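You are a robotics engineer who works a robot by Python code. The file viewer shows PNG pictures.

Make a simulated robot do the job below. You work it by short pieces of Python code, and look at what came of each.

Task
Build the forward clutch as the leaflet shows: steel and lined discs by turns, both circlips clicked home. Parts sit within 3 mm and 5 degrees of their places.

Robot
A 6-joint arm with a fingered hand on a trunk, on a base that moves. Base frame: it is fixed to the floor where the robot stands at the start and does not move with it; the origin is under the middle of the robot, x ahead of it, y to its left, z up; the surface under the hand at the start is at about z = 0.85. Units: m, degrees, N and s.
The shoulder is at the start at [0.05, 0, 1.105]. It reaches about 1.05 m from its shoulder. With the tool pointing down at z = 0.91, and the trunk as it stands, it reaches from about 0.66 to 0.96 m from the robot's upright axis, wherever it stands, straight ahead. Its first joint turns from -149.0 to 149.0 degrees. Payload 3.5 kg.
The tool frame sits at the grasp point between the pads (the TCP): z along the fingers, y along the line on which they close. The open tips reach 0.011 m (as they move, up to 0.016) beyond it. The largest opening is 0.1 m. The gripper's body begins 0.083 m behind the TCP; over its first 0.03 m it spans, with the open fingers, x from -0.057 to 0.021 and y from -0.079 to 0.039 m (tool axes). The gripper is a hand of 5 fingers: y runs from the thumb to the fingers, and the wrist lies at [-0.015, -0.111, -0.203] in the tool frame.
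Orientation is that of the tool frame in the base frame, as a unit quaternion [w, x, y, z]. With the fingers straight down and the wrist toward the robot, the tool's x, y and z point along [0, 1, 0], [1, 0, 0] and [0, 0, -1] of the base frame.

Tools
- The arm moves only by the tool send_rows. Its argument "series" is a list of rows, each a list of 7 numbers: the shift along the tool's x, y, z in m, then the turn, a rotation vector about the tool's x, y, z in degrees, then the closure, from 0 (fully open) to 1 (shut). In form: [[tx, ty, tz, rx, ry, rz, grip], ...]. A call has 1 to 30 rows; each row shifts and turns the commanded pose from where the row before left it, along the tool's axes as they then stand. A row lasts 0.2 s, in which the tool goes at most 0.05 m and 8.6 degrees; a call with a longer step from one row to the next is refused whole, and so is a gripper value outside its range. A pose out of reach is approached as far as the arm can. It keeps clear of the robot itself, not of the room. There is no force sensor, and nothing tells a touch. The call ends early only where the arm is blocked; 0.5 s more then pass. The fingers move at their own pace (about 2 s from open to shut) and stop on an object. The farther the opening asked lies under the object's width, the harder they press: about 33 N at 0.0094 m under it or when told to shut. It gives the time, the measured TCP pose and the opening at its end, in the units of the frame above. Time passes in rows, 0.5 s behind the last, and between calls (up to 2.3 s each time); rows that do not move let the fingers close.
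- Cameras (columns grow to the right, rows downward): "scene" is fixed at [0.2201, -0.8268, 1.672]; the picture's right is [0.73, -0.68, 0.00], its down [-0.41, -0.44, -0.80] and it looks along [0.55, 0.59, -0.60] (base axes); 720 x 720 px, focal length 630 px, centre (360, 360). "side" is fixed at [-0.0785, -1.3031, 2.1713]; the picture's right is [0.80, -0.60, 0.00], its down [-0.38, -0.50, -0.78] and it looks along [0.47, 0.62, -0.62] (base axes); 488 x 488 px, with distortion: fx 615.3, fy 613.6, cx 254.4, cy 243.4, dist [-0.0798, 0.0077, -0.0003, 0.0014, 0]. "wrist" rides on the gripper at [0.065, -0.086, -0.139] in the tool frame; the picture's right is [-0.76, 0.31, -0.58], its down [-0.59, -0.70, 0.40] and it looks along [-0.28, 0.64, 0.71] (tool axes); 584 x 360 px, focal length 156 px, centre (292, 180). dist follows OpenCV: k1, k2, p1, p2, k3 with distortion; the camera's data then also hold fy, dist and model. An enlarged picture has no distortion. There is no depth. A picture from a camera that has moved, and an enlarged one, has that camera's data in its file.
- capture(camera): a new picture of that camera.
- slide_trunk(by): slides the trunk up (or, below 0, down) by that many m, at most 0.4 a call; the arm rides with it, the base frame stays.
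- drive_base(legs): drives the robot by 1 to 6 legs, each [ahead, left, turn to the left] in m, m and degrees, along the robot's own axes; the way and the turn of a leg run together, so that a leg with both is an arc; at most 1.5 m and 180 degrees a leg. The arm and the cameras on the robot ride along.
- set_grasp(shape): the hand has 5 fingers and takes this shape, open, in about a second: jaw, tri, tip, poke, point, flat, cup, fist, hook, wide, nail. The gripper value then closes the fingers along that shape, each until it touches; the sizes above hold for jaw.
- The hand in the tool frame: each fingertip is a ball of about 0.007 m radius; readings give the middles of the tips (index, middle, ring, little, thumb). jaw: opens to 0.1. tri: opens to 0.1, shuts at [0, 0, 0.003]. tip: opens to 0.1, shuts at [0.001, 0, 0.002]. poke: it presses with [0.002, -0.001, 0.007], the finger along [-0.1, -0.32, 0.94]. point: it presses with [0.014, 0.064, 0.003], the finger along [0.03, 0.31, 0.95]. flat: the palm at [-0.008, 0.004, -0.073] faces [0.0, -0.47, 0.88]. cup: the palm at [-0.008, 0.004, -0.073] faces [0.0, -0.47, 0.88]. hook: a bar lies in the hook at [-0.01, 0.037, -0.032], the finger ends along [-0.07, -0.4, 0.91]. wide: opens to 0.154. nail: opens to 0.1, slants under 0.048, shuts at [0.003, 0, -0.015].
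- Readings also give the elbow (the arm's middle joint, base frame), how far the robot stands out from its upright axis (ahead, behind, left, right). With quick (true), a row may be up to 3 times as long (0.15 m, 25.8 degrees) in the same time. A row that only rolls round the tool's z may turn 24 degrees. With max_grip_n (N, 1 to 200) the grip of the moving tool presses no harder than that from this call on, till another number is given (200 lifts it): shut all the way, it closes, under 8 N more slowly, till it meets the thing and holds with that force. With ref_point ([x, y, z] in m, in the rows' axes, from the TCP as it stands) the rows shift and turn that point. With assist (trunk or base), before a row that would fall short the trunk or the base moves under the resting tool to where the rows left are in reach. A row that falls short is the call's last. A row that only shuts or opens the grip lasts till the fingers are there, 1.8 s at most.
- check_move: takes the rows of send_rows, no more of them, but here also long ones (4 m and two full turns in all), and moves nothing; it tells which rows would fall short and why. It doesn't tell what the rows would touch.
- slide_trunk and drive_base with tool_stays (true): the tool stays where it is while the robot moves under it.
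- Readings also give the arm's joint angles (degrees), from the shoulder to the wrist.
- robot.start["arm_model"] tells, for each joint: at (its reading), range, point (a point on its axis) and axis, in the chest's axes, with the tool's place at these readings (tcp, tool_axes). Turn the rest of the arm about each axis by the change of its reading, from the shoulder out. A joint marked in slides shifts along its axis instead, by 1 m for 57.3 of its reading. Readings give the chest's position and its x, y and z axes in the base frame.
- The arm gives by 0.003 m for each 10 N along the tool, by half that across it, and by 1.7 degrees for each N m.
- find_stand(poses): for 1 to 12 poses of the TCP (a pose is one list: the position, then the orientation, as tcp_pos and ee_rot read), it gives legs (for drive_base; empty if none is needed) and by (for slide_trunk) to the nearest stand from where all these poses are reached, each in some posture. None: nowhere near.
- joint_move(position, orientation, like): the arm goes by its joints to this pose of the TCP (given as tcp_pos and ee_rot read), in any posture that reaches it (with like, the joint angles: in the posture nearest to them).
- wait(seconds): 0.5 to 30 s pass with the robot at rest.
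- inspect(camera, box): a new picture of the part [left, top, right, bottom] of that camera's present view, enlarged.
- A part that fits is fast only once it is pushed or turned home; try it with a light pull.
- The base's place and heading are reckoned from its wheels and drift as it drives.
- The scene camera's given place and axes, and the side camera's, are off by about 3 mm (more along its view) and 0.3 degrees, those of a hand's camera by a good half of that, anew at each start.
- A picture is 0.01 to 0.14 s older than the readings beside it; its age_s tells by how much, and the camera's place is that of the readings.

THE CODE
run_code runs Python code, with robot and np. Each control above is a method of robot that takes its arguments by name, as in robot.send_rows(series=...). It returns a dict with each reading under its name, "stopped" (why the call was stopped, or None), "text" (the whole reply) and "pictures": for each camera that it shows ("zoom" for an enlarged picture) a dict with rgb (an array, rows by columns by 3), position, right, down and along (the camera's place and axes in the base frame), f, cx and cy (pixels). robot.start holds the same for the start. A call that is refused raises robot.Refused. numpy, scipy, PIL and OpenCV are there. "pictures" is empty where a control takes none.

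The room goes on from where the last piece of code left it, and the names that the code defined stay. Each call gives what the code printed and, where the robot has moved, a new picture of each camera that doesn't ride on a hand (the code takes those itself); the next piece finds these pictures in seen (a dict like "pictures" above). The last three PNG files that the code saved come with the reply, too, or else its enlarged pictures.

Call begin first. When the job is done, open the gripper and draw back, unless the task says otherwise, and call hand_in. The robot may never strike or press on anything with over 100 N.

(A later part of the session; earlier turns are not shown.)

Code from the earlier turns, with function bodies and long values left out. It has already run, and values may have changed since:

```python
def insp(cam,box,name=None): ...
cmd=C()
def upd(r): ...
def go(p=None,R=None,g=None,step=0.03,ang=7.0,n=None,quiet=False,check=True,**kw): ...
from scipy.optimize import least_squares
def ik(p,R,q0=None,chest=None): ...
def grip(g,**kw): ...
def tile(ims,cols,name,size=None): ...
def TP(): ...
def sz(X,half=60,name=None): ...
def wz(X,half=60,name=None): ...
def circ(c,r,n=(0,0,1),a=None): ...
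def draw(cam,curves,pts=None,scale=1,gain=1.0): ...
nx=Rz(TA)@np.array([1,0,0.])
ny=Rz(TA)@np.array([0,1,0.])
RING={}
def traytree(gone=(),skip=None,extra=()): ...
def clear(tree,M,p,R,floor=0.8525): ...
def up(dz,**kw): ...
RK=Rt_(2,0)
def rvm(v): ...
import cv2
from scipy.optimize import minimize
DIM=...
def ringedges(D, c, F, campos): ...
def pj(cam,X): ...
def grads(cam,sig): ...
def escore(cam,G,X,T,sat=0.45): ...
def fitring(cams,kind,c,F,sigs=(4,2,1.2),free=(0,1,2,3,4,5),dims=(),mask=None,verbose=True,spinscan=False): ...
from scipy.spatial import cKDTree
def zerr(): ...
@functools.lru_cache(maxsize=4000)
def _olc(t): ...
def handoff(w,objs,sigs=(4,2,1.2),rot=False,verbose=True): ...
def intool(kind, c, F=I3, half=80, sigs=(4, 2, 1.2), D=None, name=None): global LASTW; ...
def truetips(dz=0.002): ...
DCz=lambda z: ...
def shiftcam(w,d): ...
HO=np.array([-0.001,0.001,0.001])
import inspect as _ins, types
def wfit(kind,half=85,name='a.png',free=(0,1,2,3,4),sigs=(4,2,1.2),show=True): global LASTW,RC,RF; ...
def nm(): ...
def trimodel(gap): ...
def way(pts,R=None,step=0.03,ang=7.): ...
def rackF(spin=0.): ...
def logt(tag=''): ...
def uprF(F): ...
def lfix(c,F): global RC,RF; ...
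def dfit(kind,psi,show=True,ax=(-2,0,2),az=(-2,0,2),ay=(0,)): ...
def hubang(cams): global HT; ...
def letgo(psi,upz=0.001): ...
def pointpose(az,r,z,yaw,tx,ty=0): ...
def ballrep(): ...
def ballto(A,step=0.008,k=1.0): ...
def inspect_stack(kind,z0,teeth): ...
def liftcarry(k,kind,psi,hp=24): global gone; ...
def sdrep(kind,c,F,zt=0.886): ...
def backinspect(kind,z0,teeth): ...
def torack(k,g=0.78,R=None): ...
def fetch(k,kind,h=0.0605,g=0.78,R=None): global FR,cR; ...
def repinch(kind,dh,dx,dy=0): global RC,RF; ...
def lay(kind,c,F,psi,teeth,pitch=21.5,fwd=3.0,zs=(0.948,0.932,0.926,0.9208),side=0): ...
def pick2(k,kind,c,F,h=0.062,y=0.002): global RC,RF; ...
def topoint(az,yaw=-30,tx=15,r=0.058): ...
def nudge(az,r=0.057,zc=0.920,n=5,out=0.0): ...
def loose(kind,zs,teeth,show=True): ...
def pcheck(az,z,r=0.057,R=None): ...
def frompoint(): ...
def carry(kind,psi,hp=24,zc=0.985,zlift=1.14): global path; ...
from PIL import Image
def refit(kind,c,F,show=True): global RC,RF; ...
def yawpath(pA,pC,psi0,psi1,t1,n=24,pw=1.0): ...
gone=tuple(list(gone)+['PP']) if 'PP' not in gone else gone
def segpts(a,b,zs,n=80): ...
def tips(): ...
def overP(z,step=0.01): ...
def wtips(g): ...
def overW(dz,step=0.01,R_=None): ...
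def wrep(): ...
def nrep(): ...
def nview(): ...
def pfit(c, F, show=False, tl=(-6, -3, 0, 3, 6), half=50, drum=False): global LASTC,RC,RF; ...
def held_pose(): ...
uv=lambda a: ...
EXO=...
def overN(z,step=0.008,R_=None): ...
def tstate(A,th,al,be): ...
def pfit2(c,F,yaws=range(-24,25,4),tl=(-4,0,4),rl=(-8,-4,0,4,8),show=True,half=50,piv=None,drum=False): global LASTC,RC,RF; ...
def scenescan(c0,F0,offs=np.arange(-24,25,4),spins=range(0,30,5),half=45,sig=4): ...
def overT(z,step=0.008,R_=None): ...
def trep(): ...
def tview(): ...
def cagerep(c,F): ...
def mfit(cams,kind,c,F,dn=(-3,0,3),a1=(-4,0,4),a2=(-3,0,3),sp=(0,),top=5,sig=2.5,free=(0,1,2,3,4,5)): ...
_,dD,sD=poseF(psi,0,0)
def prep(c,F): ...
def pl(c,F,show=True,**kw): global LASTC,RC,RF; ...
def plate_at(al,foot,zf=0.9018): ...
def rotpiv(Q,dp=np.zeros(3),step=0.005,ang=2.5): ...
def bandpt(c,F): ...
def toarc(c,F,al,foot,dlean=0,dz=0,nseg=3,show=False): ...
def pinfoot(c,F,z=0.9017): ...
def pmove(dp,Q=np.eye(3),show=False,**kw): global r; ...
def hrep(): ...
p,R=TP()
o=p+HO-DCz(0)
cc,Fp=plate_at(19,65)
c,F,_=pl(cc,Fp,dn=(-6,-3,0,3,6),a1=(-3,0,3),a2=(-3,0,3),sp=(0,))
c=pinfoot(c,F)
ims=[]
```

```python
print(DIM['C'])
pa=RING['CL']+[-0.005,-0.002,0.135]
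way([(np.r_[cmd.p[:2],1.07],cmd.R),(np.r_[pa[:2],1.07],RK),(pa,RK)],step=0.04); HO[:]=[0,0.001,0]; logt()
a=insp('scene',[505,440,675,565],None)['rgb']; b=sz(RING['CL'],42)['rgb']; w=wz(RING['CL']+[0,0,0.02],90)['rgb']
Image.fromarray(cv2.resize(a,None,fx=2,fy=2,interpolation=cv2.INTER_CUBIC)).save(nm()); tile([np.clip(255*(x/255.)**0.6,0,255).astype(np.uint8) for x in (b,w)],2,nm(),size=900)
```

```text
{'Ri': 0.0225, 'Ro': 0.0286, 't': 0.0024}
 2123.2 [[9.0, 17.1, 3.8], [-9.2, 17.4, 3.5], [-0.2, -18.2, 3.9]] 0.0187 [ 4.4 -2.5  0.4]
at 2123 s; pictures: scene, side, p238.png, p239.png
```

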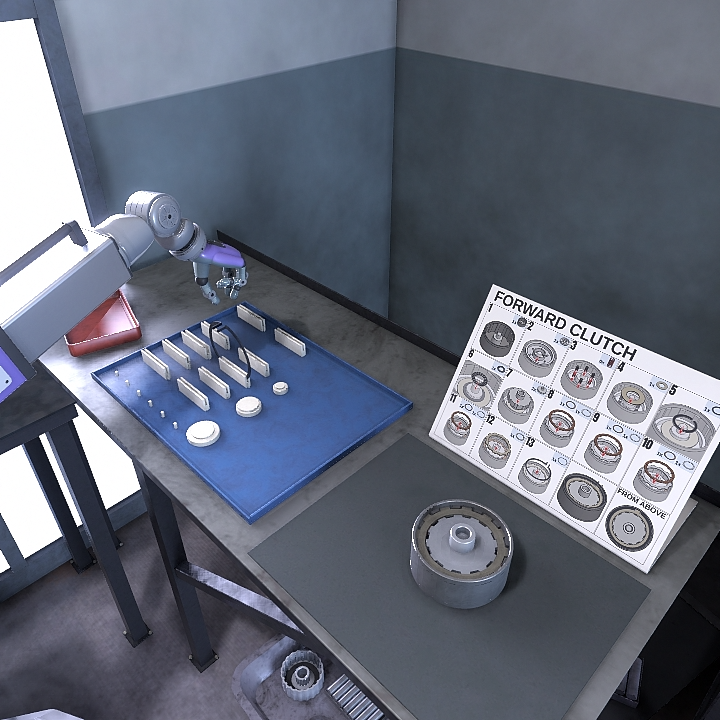

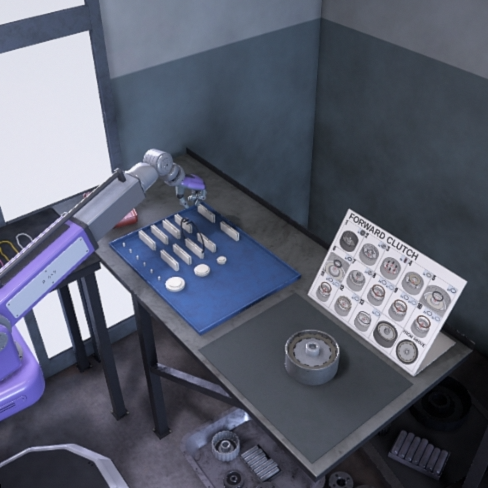

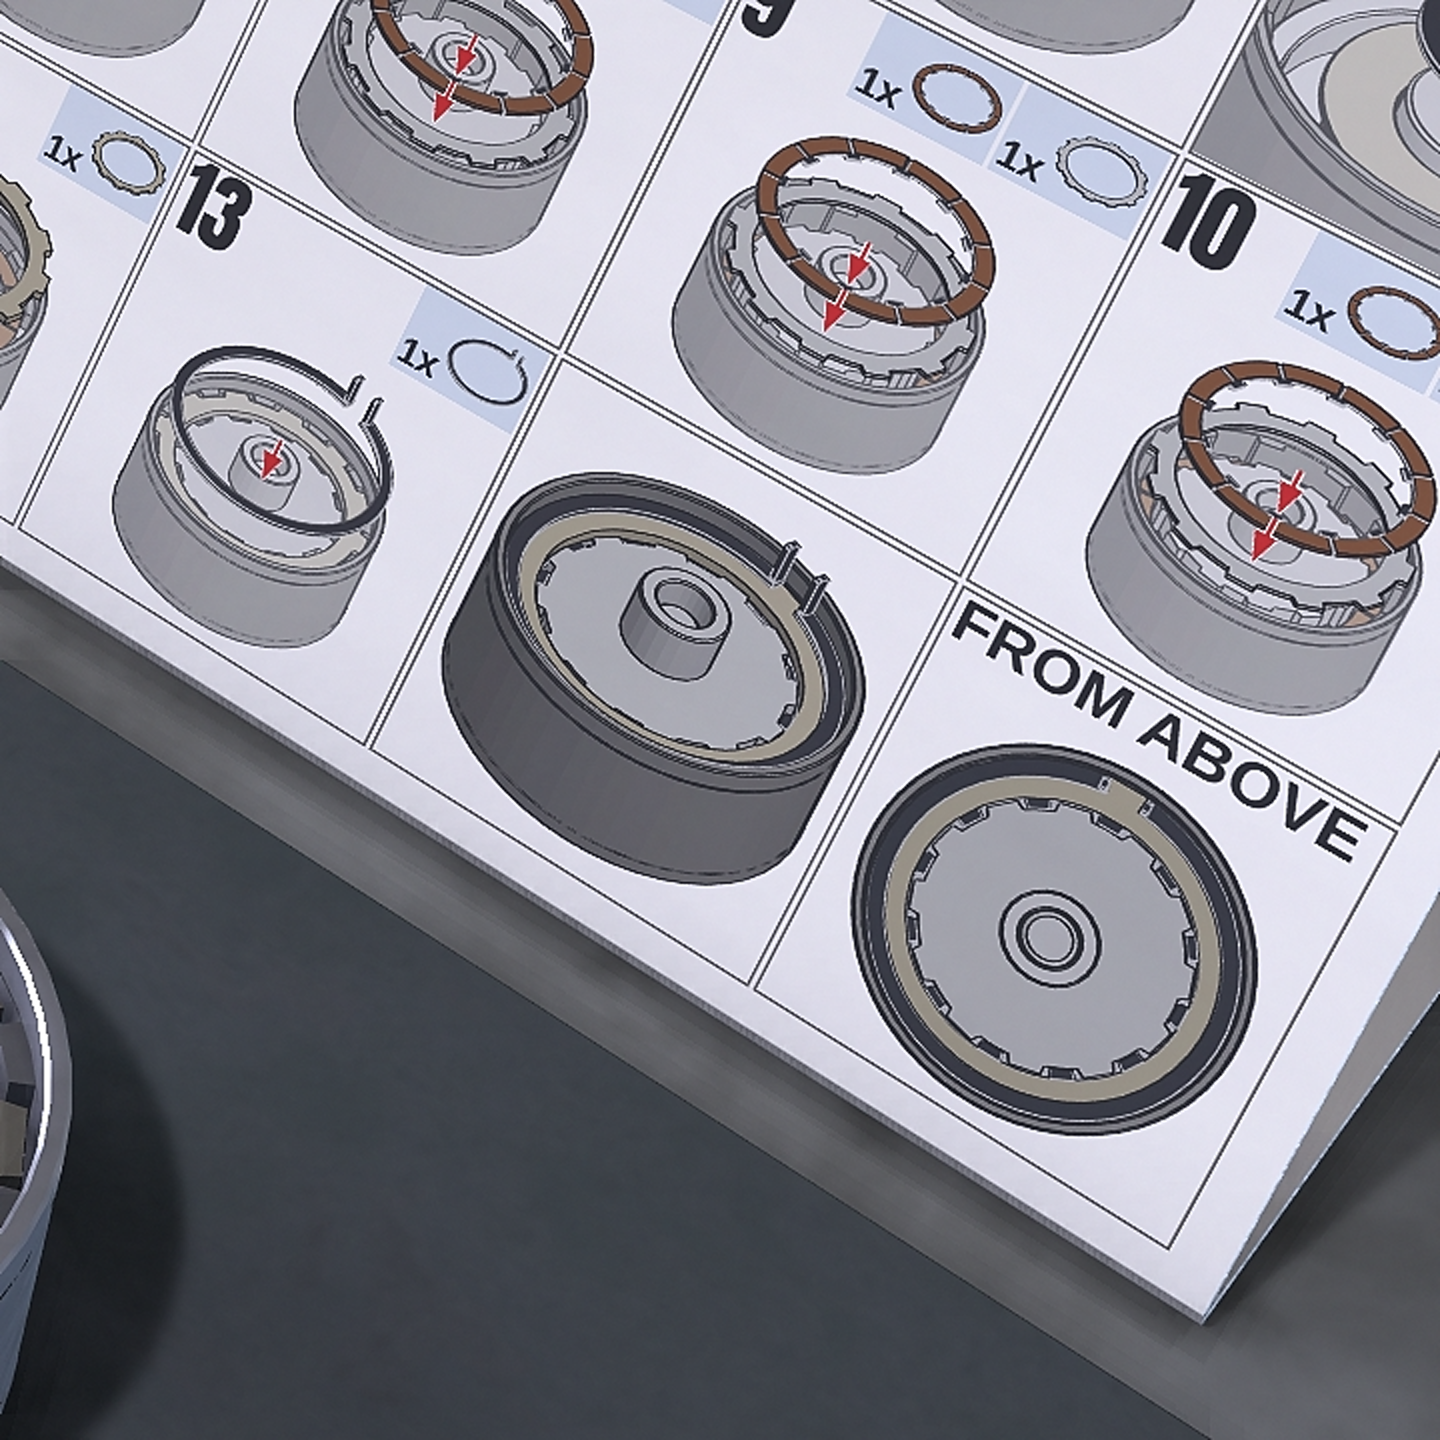

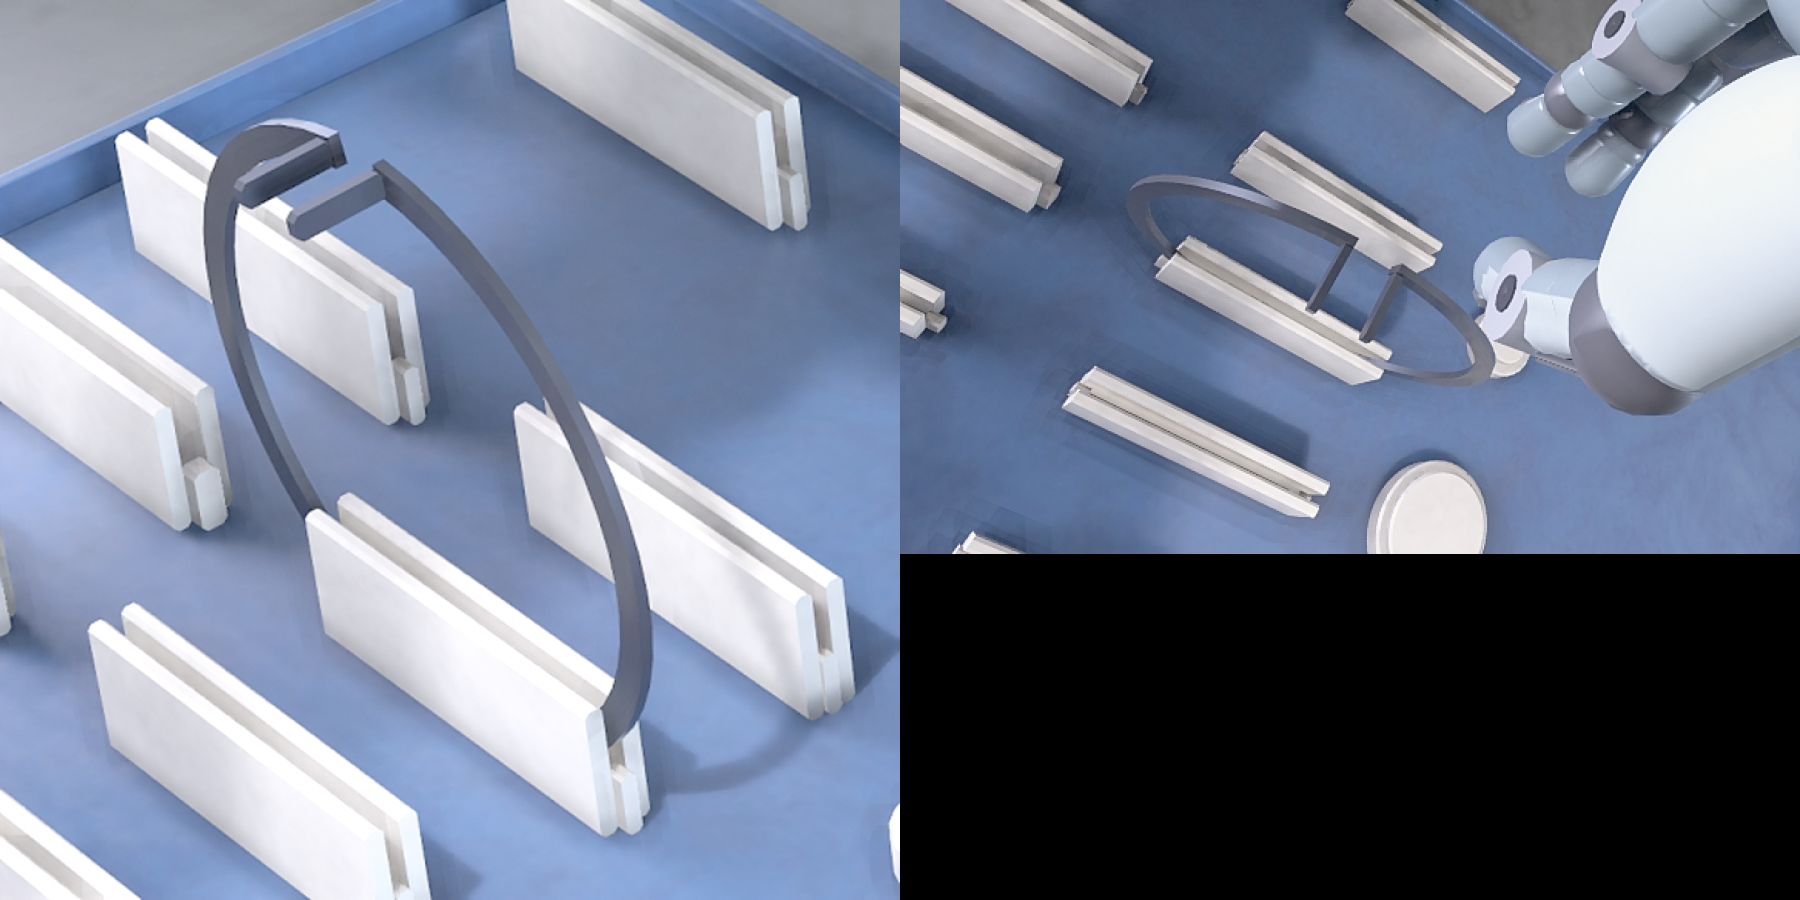

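```python
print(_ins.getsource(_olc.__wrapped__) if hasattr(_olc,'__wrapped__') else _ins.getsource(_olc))
DIM['K']={'Ri':0.061,'Ro':0.068,'t':0.003}
s=sz(RING['CL'],42); w=wz(RING['CL']+[0,0,0.01],80)
mk=lambda X:(X[:,2]>0.886)&~((X[:,2]>0.97)&(np.abs((X-RING['CL'])@ny)<0.012))
c,F,D=fitring([s],'K',RING['CL'],rackF(),sigs=(4,2,1.2),free=(0,1,3,4),dims=('Ri','Ro','t'),mask=mk)
DIM['K']=D; d=handoff(shiftcam(w,HO),[(D,c,F)],sigs=(4,2,1.2),verbose=True); HO[:]=HO+d; w=shiftcam(w,HO)
c,F,D=fitring([s,w],'K',c,F,sigs=(2,1.0),free=(0,1,3,4),dims=('Ri','Ro','t'),mask=mk); DIM['K']=D; cK,FK=c.copy(),F.copy()
ims=[]
for k in (s,w):
    k=dict(k); k['rgb']=np.clip(255*(k['rgb']/255.)**0.6,0,255).astype(np.uint8); im=cv2.resize(k['rgb'],None,fx=2,fy=2,interpolation=cv2.INTER_CUBIC); X,_=ringedges(D,c,F,np.array(k['position']))
    for u in (pj(k,X[::2])*2).round().astype(int):
        if 0<=u[0]<im.shape[1] and 0<=u[1]<im.shape[0]: cv2.circle(im,tuple(u),1,(0,255,0),-1)
    Image.fromarray(im).save(nm())
```

```text
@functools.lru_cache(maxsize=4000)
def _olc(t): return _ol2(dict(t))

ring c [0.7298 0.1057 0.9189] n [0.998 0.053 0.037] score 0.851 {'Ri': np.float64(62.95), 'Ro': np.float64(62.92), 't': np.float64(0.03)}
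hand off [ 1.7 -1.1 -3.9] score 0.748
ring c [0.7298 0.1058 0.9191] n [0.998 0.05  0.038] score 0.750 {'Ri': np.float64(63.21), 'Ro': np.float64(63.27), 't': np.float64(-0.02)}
at 2123 s; pictures: p240.png, p241.png
```

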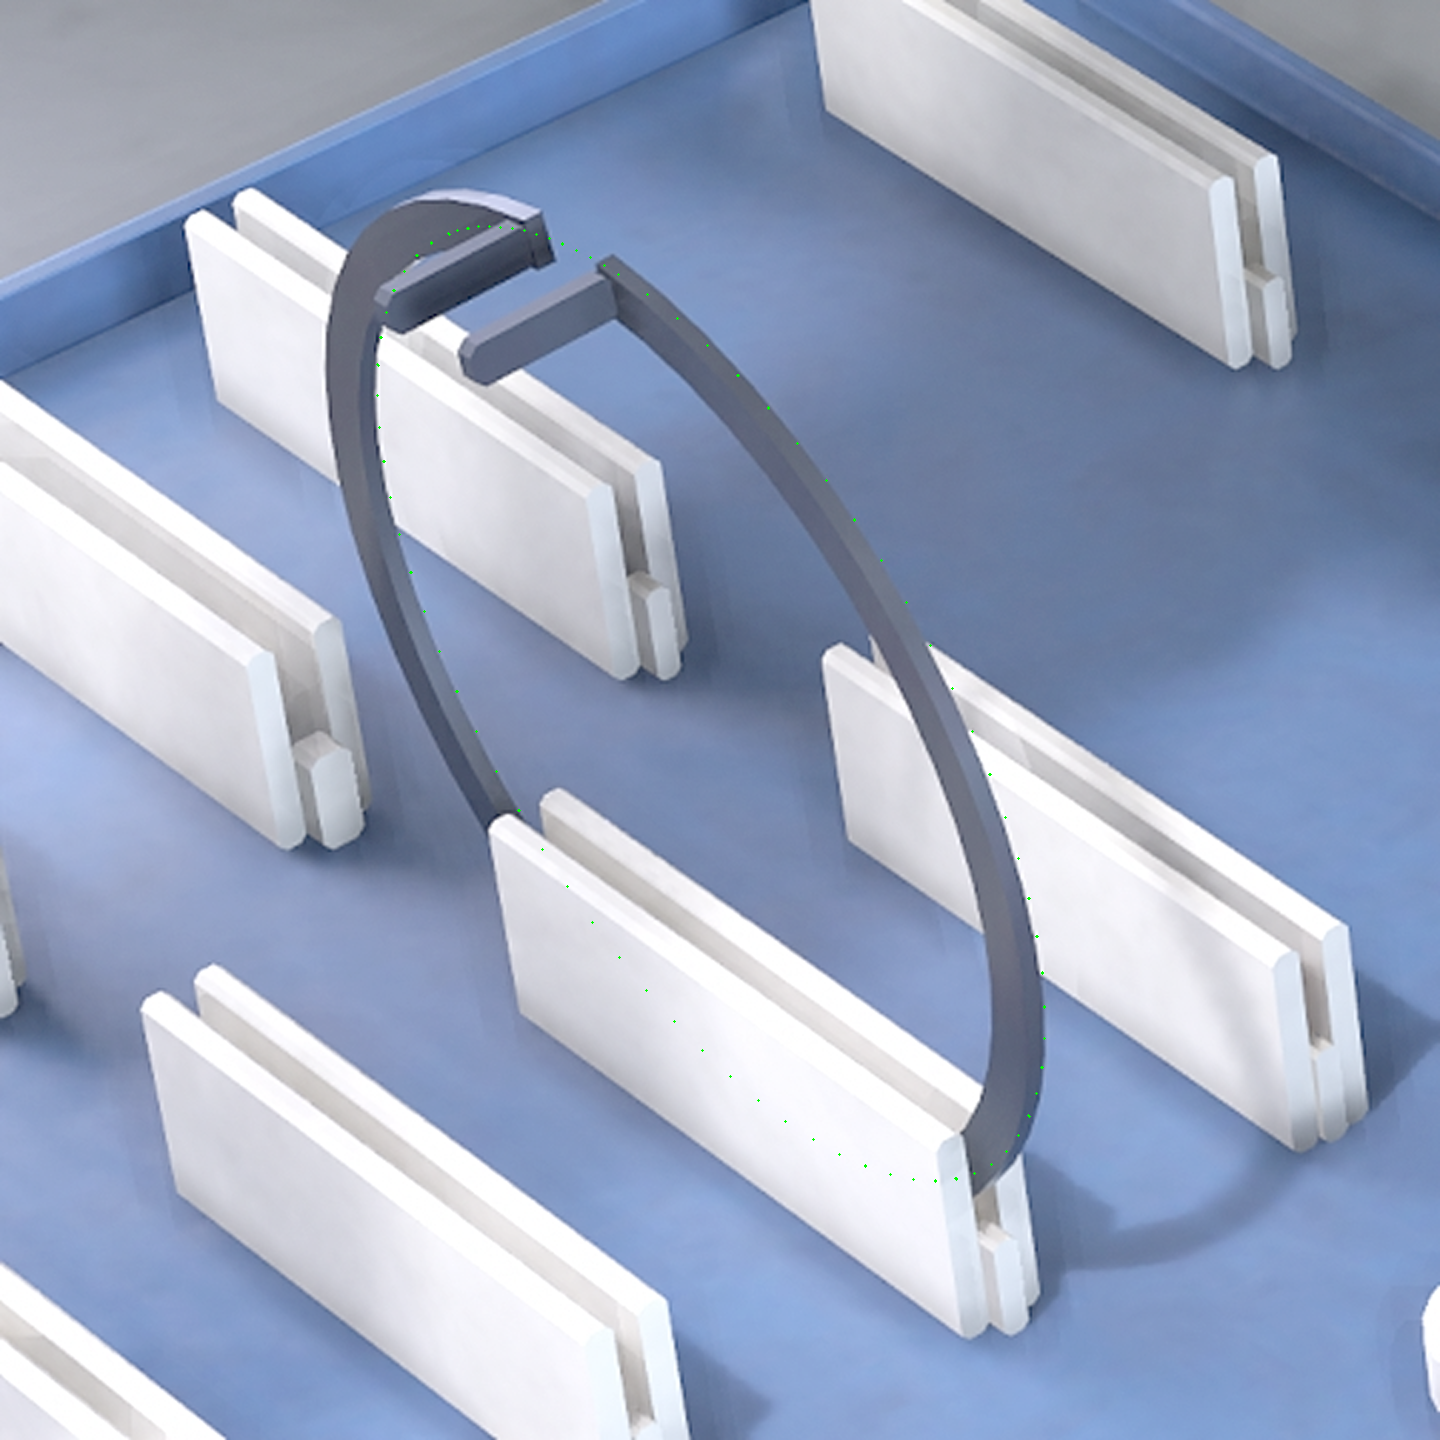

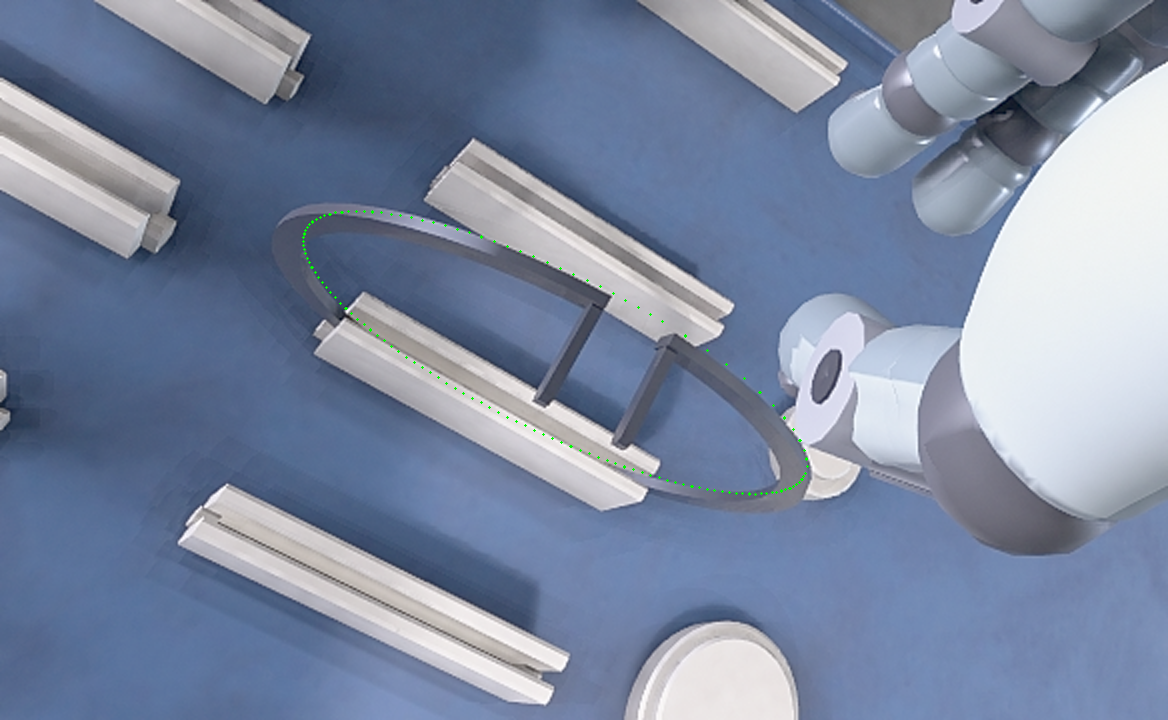

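```python
from scipy.ndimage import map_coordinates as mc
def snap(k,pts,rad=4):
    # move hand-picked points to the strongest edge across the curve
    pts=np.array(pts,float)/2; g=cv2.GaussianBlur(np.sqrt(k['rgb'].astype(np.float32)),(0,0),0.8); out=[]
    for i,p_ in enumerate(pts):
        t=pts[min(i+1,len(pts)-1)]-pts[max(i-1,0)]; n=np.array([-t[1],t[0]])/np.linalg.norm(t); s_=np.arange(-rad,rad+.01,0.1); Q=p_+s_[:,None]*n
        v=np.array([mc(g[...,ch],[Q[:,1]-.5,Q[:,0]-.5],order=1) for ch in range(3)]); d=np.linalg.norm(v[:,8:]-v[:,:-8],axis=0); out.append(Q[4+int(np.argmax(d))])
    return np.array(out)
SS={('Ro',-1):[(375,215),(345,255),(330,300),(326,360),(335,450),(355,550),(390,645),(440,740),(485,815)],
    ('Ri',1):[(382,345),(378,400),(390,500),(412,590),(450,690),(490,770),(515,808)],
    ('Ro',1):[(630,268),(700,330),(800,452),(880,575),(935,670),(990,785),(1025,890),(1043,1000),(1040,1090),(1022,1150)],
    ('Ri',-1):[(635,335),(700,405),(780,510),(860,630),(920,750),(965,865),(988,970),(988,1060),(970,1120)]}
SS={k_:snap(s,v) for k_,v in SS.items()}
def resid(x):
    c_=np.array([0.7299,0.103,0.92])+np.array([0,x[0],x[1]])*1e-3+nx*x[7]*1e-3; F_=rackF()@rvm([x[2],x[3],0]); dd={'Ri':x[4]*1e-3,'Ro':x[5]*1e-3}; out=[]
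    for (rk,sg_),P_ in SS.items():
        U=pj(s,circ(c_+F_[:,2]*sg_*x[6]*5e-4,dd[rk],F_[:,2],np.arange(0,360,0.1))); out+=list(cKDTree(U).query(P_)[0])
    return np.r_[out,(x[7]+0.3)*2,x[2]*1.0]
r_=least_squares(resid,[0,0,0,0,61,68,3,0],diff_step=None,x_scale=1,method='trf',loss='soft_l1',jac='3-point'); 
r_=minimize(lambda x:np.sum(np.sqrt(1+resid(x)**2)),r_.x,method='Powell'); print(r_.x.round(2),np.abs(resid(r_.x)).mean())
```

```text
[ 8.72 -3.85  0.44  2.32 60.77 67.49  2.41 -0.29] 0.3820265403454179
at 2123 s; pictures: none, as the robot has not moved
```

```python
_res=resid
def resid2(x): return np.r_[_res(x)[:-2],x[0]*1.5,x[2]*1.0]
r_=minimize(lambda x:np.sum(np.sqrt(1+resid2(x)**2)),[0,1,0,2,60.5,67.2,2.4,-3],method='Powell'); r_=minimize(lambda x:np.sum(np.sqrt(1+resid2(x)**2)),r_.x,method='Nelder-Mead',options=dict(maxfev=1200)); x=r_.x; print(x.round(2),np.abs(resid2(x)).mean())
DIM['K']={'Ri':0.0605,'Ro':0.0672,'t':0.0024}
cK=np.array([0.7299,0.103,0.92])+np.array([0,x[0],x[1]])*1e-3+nx*x[7]*1e-3; FK=rackF()@rvm([x[2],x[3],0])
HO[:]=[0,0.001,0]; intool('K',cK,F=FK,half=80,sigs=(4,2,1.2))
def onplane(k,uv_,p0,n):
    d=np.array(k['along'])+np.array(k['right'])*(uv_[0]-k['cx'])/k['f']+np.array(k['down'])*(uv_[1]-k['cy'])/k['f']; o=np.array(k['position']); return o+d*((p0-o)@n)/(d@n)
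front=cK-FK[:,2]*0.0012
for nm_,u in dict(endR_out=(597,263),endR_in=(618,320),endL_out=(527,219),endL_in=(539,268),earR_top=(600,275),earL_top=(519,222)).items(): print(nm_,((onplane(s,np.array(u)/2,front,FK[:,2])-cK)@FK*1000).round(1))
def earbox(c,F,sg,r0=0.061,r1=0.066,y0=0.0085,y1=0.0115,L=0.024,up=-1):
    V=np.array([[r,sg*y,up*(0.0012+l)] for r in (r0,r1) for y in (y0,y1) for l in np.linspace(0,L,13)]); return c+V@F.T
E=[earbox(cK,FK,1),earbox(cK,FK,-1),ringedges(DIM['K'],cK,FK,np.array(s['position']))[0]]
tile([draw(sz(cK+[-0.008,0,0.06],11),E),draw(shiftcam(wz(cK+[-0.008,0,0.06]-HO,32),HO),E[:2]+[ringedges(DIM['K'],cK,FK,np.array(LASTW['position']))[0]])],2,nm(),size=900); print(cK,FK.round(3))
```

```text
[-0.    3.31  0.42  2.32 60.25 66.85  2.42 -5.13] 0.37863790208588904
in tool [ -0.2   1.2 132.7] HO [-3.4  2.8  0.8]
endR_out [67.   4.2 -1.2]
endR_in [60.1  6.3 -1.2]
endL_out [66.7 -9.4 -1.2]
endL_in [60.  -9.  -1.2]
earR_top [65.4  4.3 -1.2]
earL_top [ 65.3 -11.4  -1.2]
[0.7248 0.1028 0.9233] [[-0.04   0.042  0.998]
 [-0.002 -0.999  0.042]
 [ 0.999  0.     0.04 ]]
at 2123 s; pictures: p242.png
```

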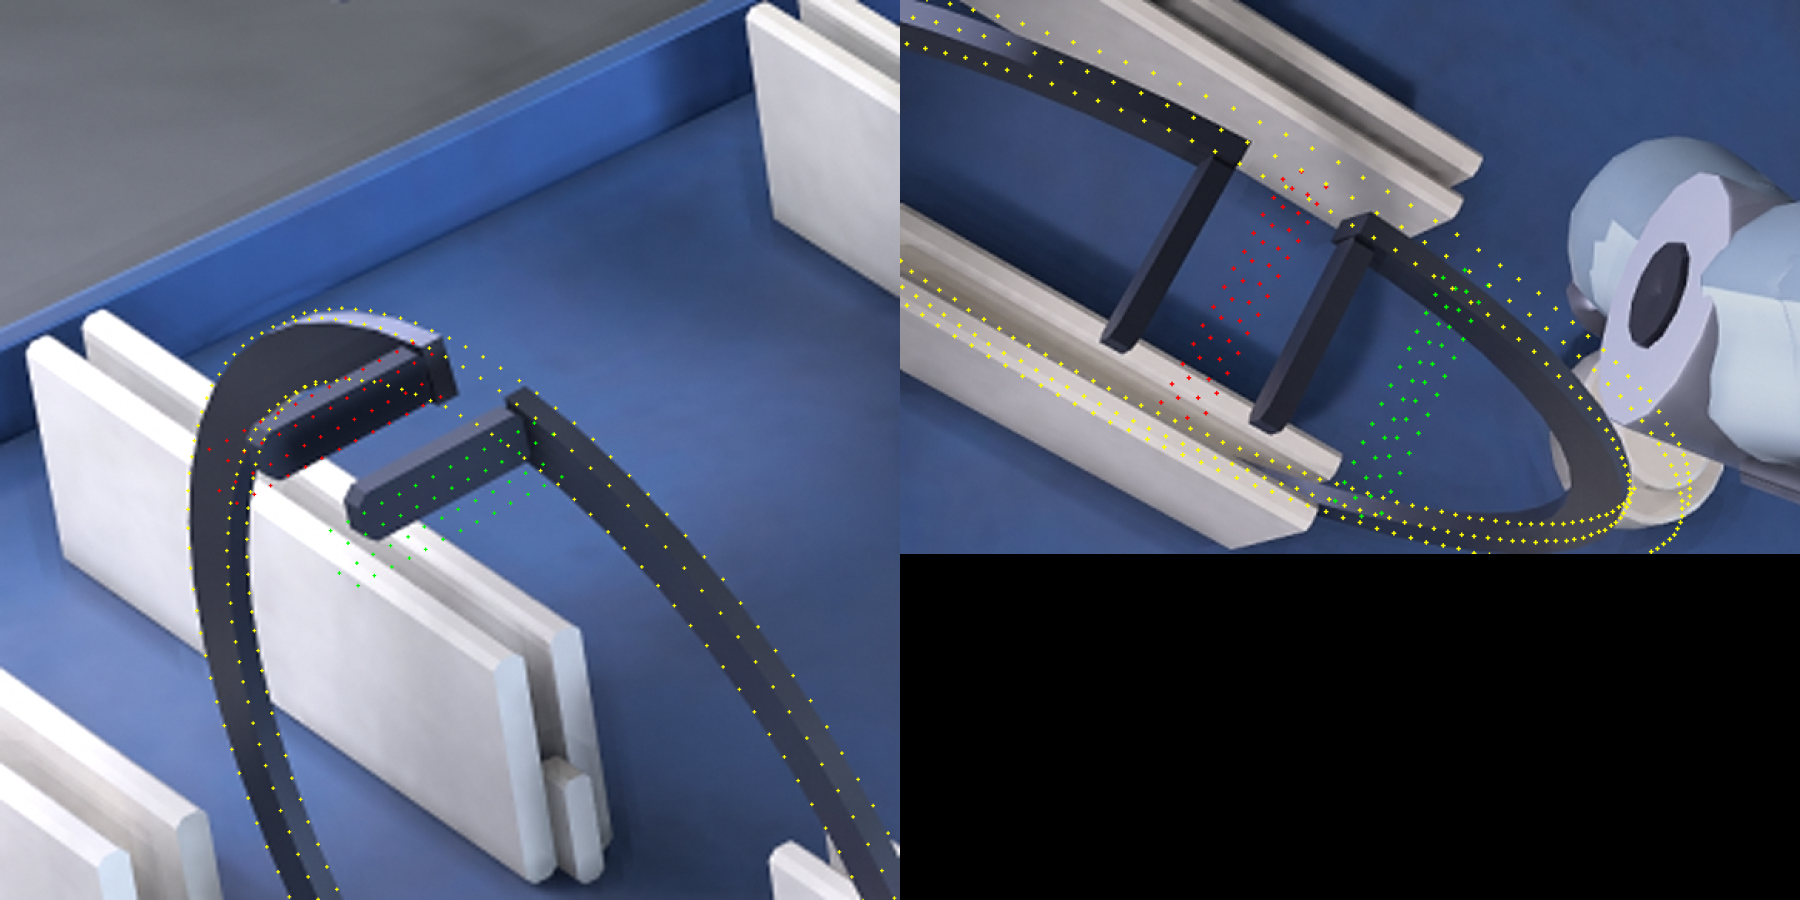

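```python
KD=dict(Ri=0.0605,Ro=0.0672,t=0.0024,g=0.0072,e=0.0027,r0=0.0608,r1=0.0655,L=0.021)
# frame: x toward the gap, z toward the ears' tips
def kedges(c,F,cam,D=None,ew=3):
    D=D or KD; cl=F.T@(cam-c); a0=np.arcsin(D['g']/0.064); a=np.linspace(a0,2*np.pi-a0,130); e=np.c_[np.cos(a),np.sin(a),0*a]; t=np.c_[-np.sin(a),np.cos(a),0*a]; sg=np.sign(cl[2]); X=[];T_=[]
    for r,o in ((D['Ro'],1),(D['Ri'],-1)):
        P_=e*r; vis=np.einsum('ij,ij->i',e*o,cl-P_)>0
        X.append(P_+np.where(vis,-sg,sg)[:,None]*[0,0,D['t']/2]); T_.append(t)
    for sy in (1,-1):
        C=np.array([[r,sy*y,0] for r in (D['r0'],D['r1']) for y in (D['g'],D['g']+D['e'])]); m=C.mean(0); v=m-cl; side=np.array([-v[1],v[0],0]); pr=(C-m)@side
        for j in (pr.argmin(),pr.argmax()):
            l=np.linspace(0.004,D['L'],6*ew); X.append(C[j]+np.c_[0*l,0*l,l+D['t']/2]); T_.append(np.tile([0,0,1.],(len(l),1)))
    return c+np.vstack(X)@F.T,np.vstack(T_)@F.T
def kscore(cams,G,c,F,mask=None):
    s_=0
    for k,g in zip(cams,G):
        X,T_=kedges(c,F,np.array(k['position']))
        if mask is not None: m=mask(X,k); X,T_=X[m],T_[m]
        s_+=escore(k,g,X,T_)
    return s_/len(cams)
def kfit(cams,c,F,starts=None,sigs=(3,1.3),mask=None,top=4,free=(0,1,2,3,4,5)):
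    starts=starts or [(c,F)]; G0=[grads(k,sigs[0]) for k in cams]; starts=sorted(starts,key=lambda o:-kscore(cams,G0,*o,mask))[:top]; res=[]; GG=[[grads(k,sg) for k in cams] for sg in sigs]; nn=len(free)
    for c_,F_ in starts:
        for sg,G in zip(sigs,GG):
            def un(x):
                v=np.zeros(6); v[list(free)]=x; return c_+F_@v[:3]*1e-3,F_@rvm(v[3:])
            q=minimize(lambda x:-kscore(cams,G,*un(x),mask),np.zeros(nn),method='Nelder-Mead',options=dict(initial_simplex=np.vstack([np.zeros(nn),np.eye(nn)*sg*0.35]),xatol=0.03,fatol=2e-4,maxfev=450)); c_,F_=un(q.x)
        res.append((-q.fun,c_,F_))
    sc_,c,F=max(res,key=lambda o:o[0]); print('kscore %.2f c'%sc_,c.round(4),'n',F[:,2].round(3),'gap dir',F[:,0].round(3)); return c,F
def kshow(cams,c,F,size=850):
    ims=[]
    for k in cams:
        im=np.clip(255*(k['rgb']/255.)**0.65,0,255).astype(np.uint8)
        for u in pj(k,kedges(c,F,np.array(k['position']),ew=1)[0]).round().astype(int):
            if 0<=u[0]<im.shape[1]-1 and 0<=u[1]<im.shape[0]-1: im[u[1],u[0]]=(0,255,0)
        ims.append(im)
    tile(ims,len(ims),nm(),size=size)
def kstarts(c,F,dx=(0,),dy=(0,),dz=(0,),a1=(0,),a2=(0,),sp=(0,)):
    return [(c+F@np.array([x,y,z])*1e-3,F@rvm([p_,q_,s_])) for x in dx for y in dy for z in dz for p_ in a1 for q_ in a2 for s_ in sp]
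FK2=FK@rvm([180,0,0]); HO[:]=[0,0.001,0]; mk2=lambda X,k:X[:,2]>0.886
s=sz(RING['CL'],42); w=shiftcam(wz(RING['CL']+[0,0,0.01],80),HO)
c0=np.array([0.7277,0.106,0.9195]); cs,Fs=kfit([s],c0,FK2,kstarts(c0,FK2,dx=(-2,0,2),dy=(-3,0,3),dz=(-2,0,2),sp=(-2,0,2)),mask=mk2)
cw_,Fw=kfit([w],cs,Fs,kstarts(cs,Fs,dx=(-4,-2,0,2,4),dy=(-6,-3,0,3,6),dz=(-4,-2,0,2,4)),mask=mk2); kshow([s],cs,Fs); kshow([w],cw_,Fw,1100)
```

```text
kscore 0.93 c [0.7262 0.1057 0.9214] n [-0.999 -0.038 -0.038] gap dir [-0.039  0.032  0.999]
kscore 0.87 c [0.7265 0.108  0.9189] n [-0.998 -0.046 -0.034] gap dir [-0.036  0.039  0.999]
at 2123 s; pictures: p243.png, p244.png
```

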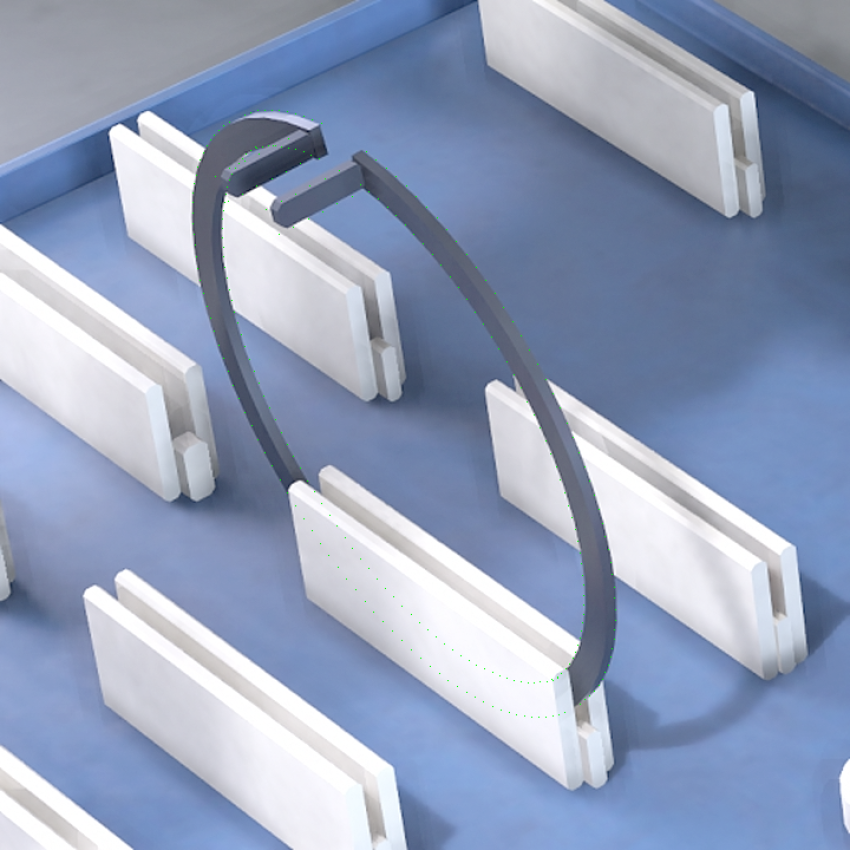

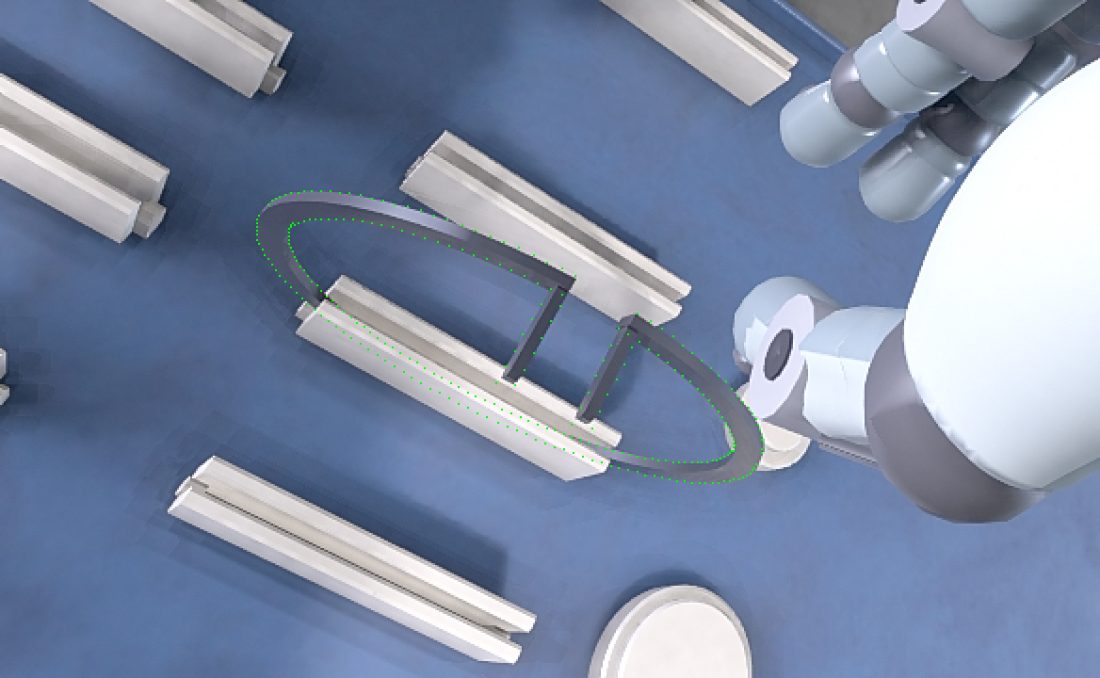

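```python
cK,FK=(cs+cw_)/2,Fs.copy(); HO[:]=HO+(cK-cw_)
gapang=np.degrees(np.arcsin(FK[:,0]@ny)); lean=31-gapang; RG=rvm(nx*lean)@RK; print(gapang,RG[:,2].round(2))
def ksolid(c,F):
    a=np.radians(np.arange(7,354,2.)); X=[np.c_[r*np.cos(a),r*np.sin(a),0*a+z] for r in (KD['Ri'],KD['Ro']) for z in (-0.0012,0.0012)]
    X+=[np.array([[r,sy*y,l] for r in (KD['r0'],KD['r1']) for y in (KD['g'],KD['g']+KD['e']) for l in np.linspace(0,0.0222,10)]) for sy in (1,-1)]
    return c+np.vstack(X)@F.T
TK=cKDTree(ksolid(cK,FK)); T=traytree(tuple(gone)+('CL',),None,[EXO])
def kpose(h): return cK-FK[:,2]*0.0-RG[:,2]*h+nx*(-0.002)
for h in (0.10,0.08,0.065,0.052): print(h,'clip %.0f others %.0f'%(clear(TK,trimodel(22),kpose(h),RG)*1000,clear(T,trimodel(22),kpose(h),RG)*1000),ik(kpose(h),RG)[0].round(1))
def kloc(c,F,show=False,half=100):
    # hand offset from the wrist view of the standing circlip
    w=shiftcam(wz(c-HO,half),HO); c2,F2=kfit([w],c,F,kstarts(c,F,dx=(-3,0,3),dy=(-3,0,3),dz=(-3,0,3)),mask=mk2,free=(0,1,2)); HO[:]=HO+(c-c2); p,R=TP(); print('   in tool',(R.T@(c-p-HO)*1000).round(1),'HO',(HO*1000).round(1))
    if show: kshow([sz(c+[0,0,0.02],45),shiftcam(w,c-c2)],c,F)
def kgo(h,step=0.01,R_=None):
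    p,R=TP(); go(cmd.p+kpose(h)-(p+HO),None if R_ is None else R_@R.T@cmd.R,step=step,quiet=True)
grip(0.78,max_grip_n=200); kgo(0.115,0.015,RG); kloc(cK,FK); kgo(0.085,0.008); kloc(cK,FK,show=True)
```

```text
1.899898059912239 [-0.02  0.49 -0.87]
0.1 clip 25 others 113 [ -2.2  96.6   0.    8.4  26.9 -58.8   3.9]
0.08 clip 11 others 96 [ -3.1  95.    0.    8.3  26.7 -56.9   4. ]
0.065 clip 10 others 83 [ -3.8  93.8   0.    8.3  26.7 -55.6   4. ]
0.052 clip 11 others 71 [ -4.4  92.8   0.    8.2  26.6 -54.4   4.1]
kscore 0.83 c [0.7273 0.1105 0.919 ] n [-0.999 -0.038 -0.038] gap dir [-0.039  0.032  0.999]
   in tool [  2.4   3.  117.7] HO [-1.1 -3.7  2.4]
kscore 0.86 c [0.7258 0.1055 0.9215] n [-0.999 -0.038 -0.038] gap dir [-0.039  0.032  0.999]
   in tool [-0.7  1.  82.6] HO [-0.5 -2.4  1.1]
at 2127 s; pictures: scene, side, p245.png
```

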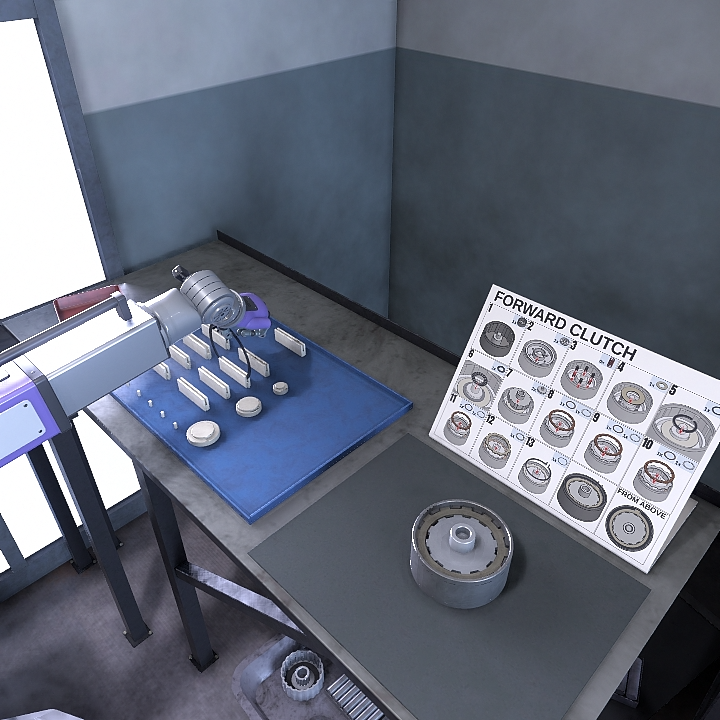

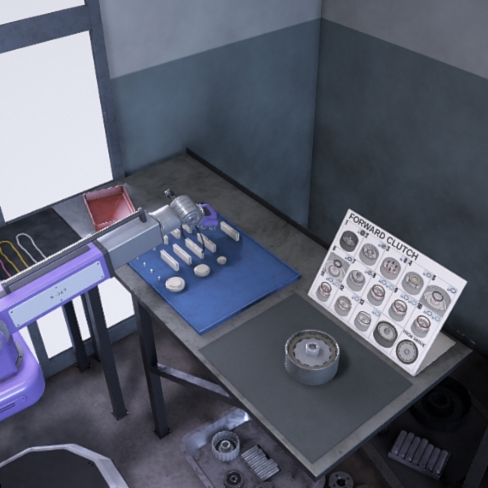

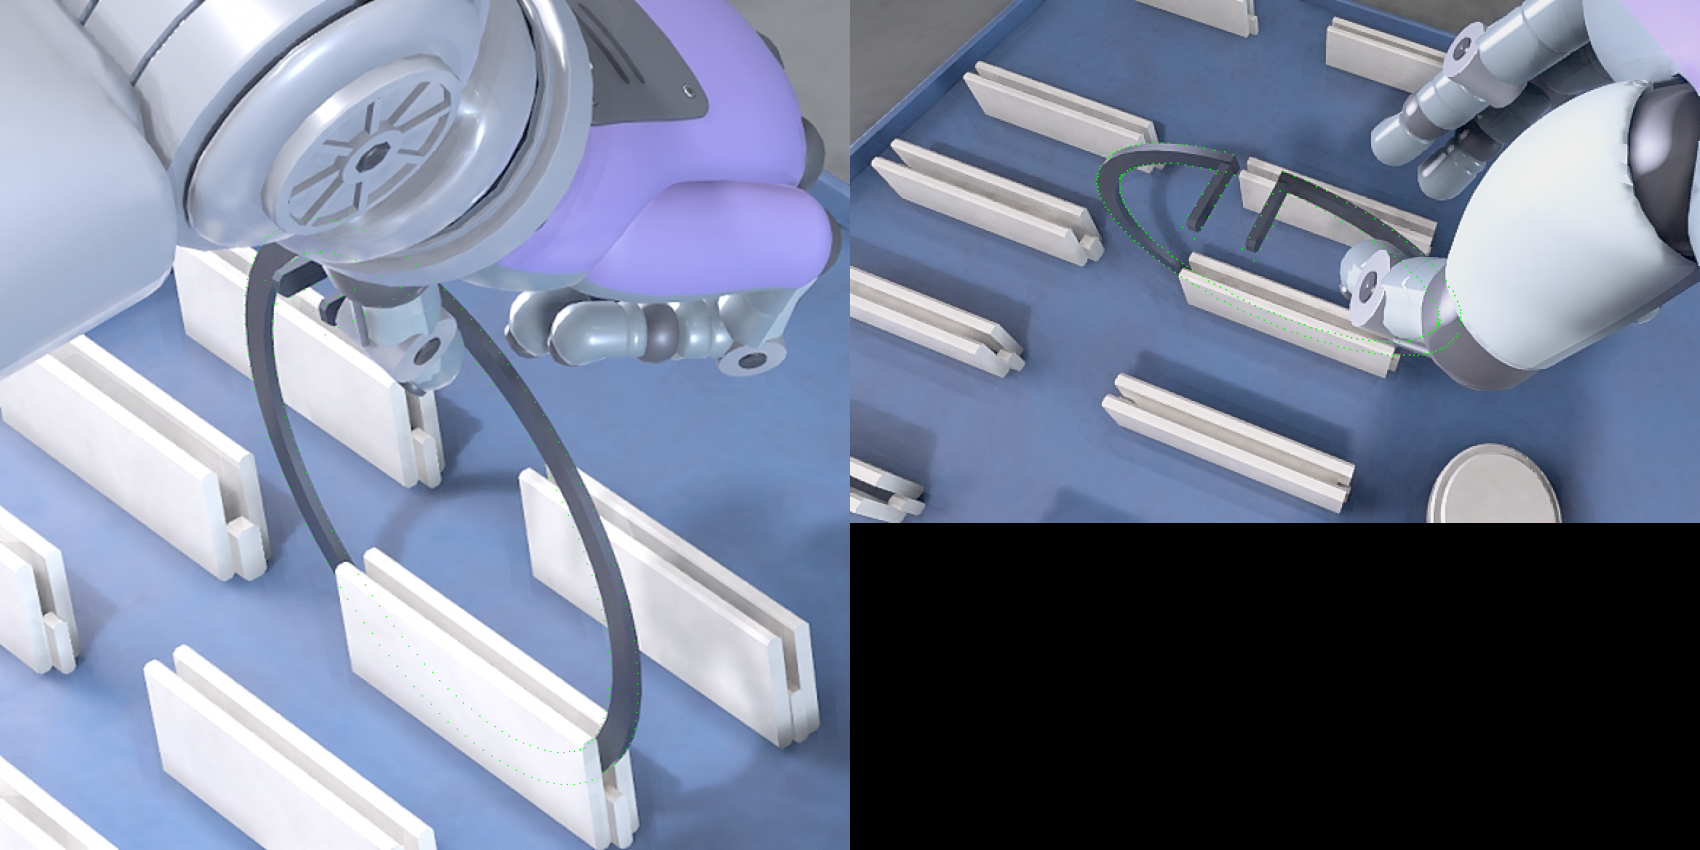

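```python
import inspect as _ins
kgo(0.066,0.005); logt(); kloc(cK,FK,show=True); print(tips()); print(((truetips()-cK)@FK*1000).round(1))
```

```text
 2128.5 [[8.4, 17.8, 4.1], [-9.2, 18.0, 4.3], [-0.6, -18.5, 3.1]] 0.0194 [ 4.6 -2.7 -0. ]
kscore 0.78 c [0.7274 0.1077 0.9187] n [-0.999 -0.038 -0.038] gap dir [-0.039  0.032  0.999]
   in tool [ 0.   2.3 68.2] HO [-1.5 -3.2  2.6]
[[8.4, 17.8, 4.1], [-9.2, 18.0, 4.3], [-24.1, -17.2, -41.2], [-33.0, -15.3, -49.0], [-0.6, -18.5, 3.1]]
[[ 56.9 -24.9 -17.4]
 [ 47.7 -39.9 -17.2]
 [ 54.4 -33.   19. ]]
at 2129 s; pictures: scene, side, p246.png
```

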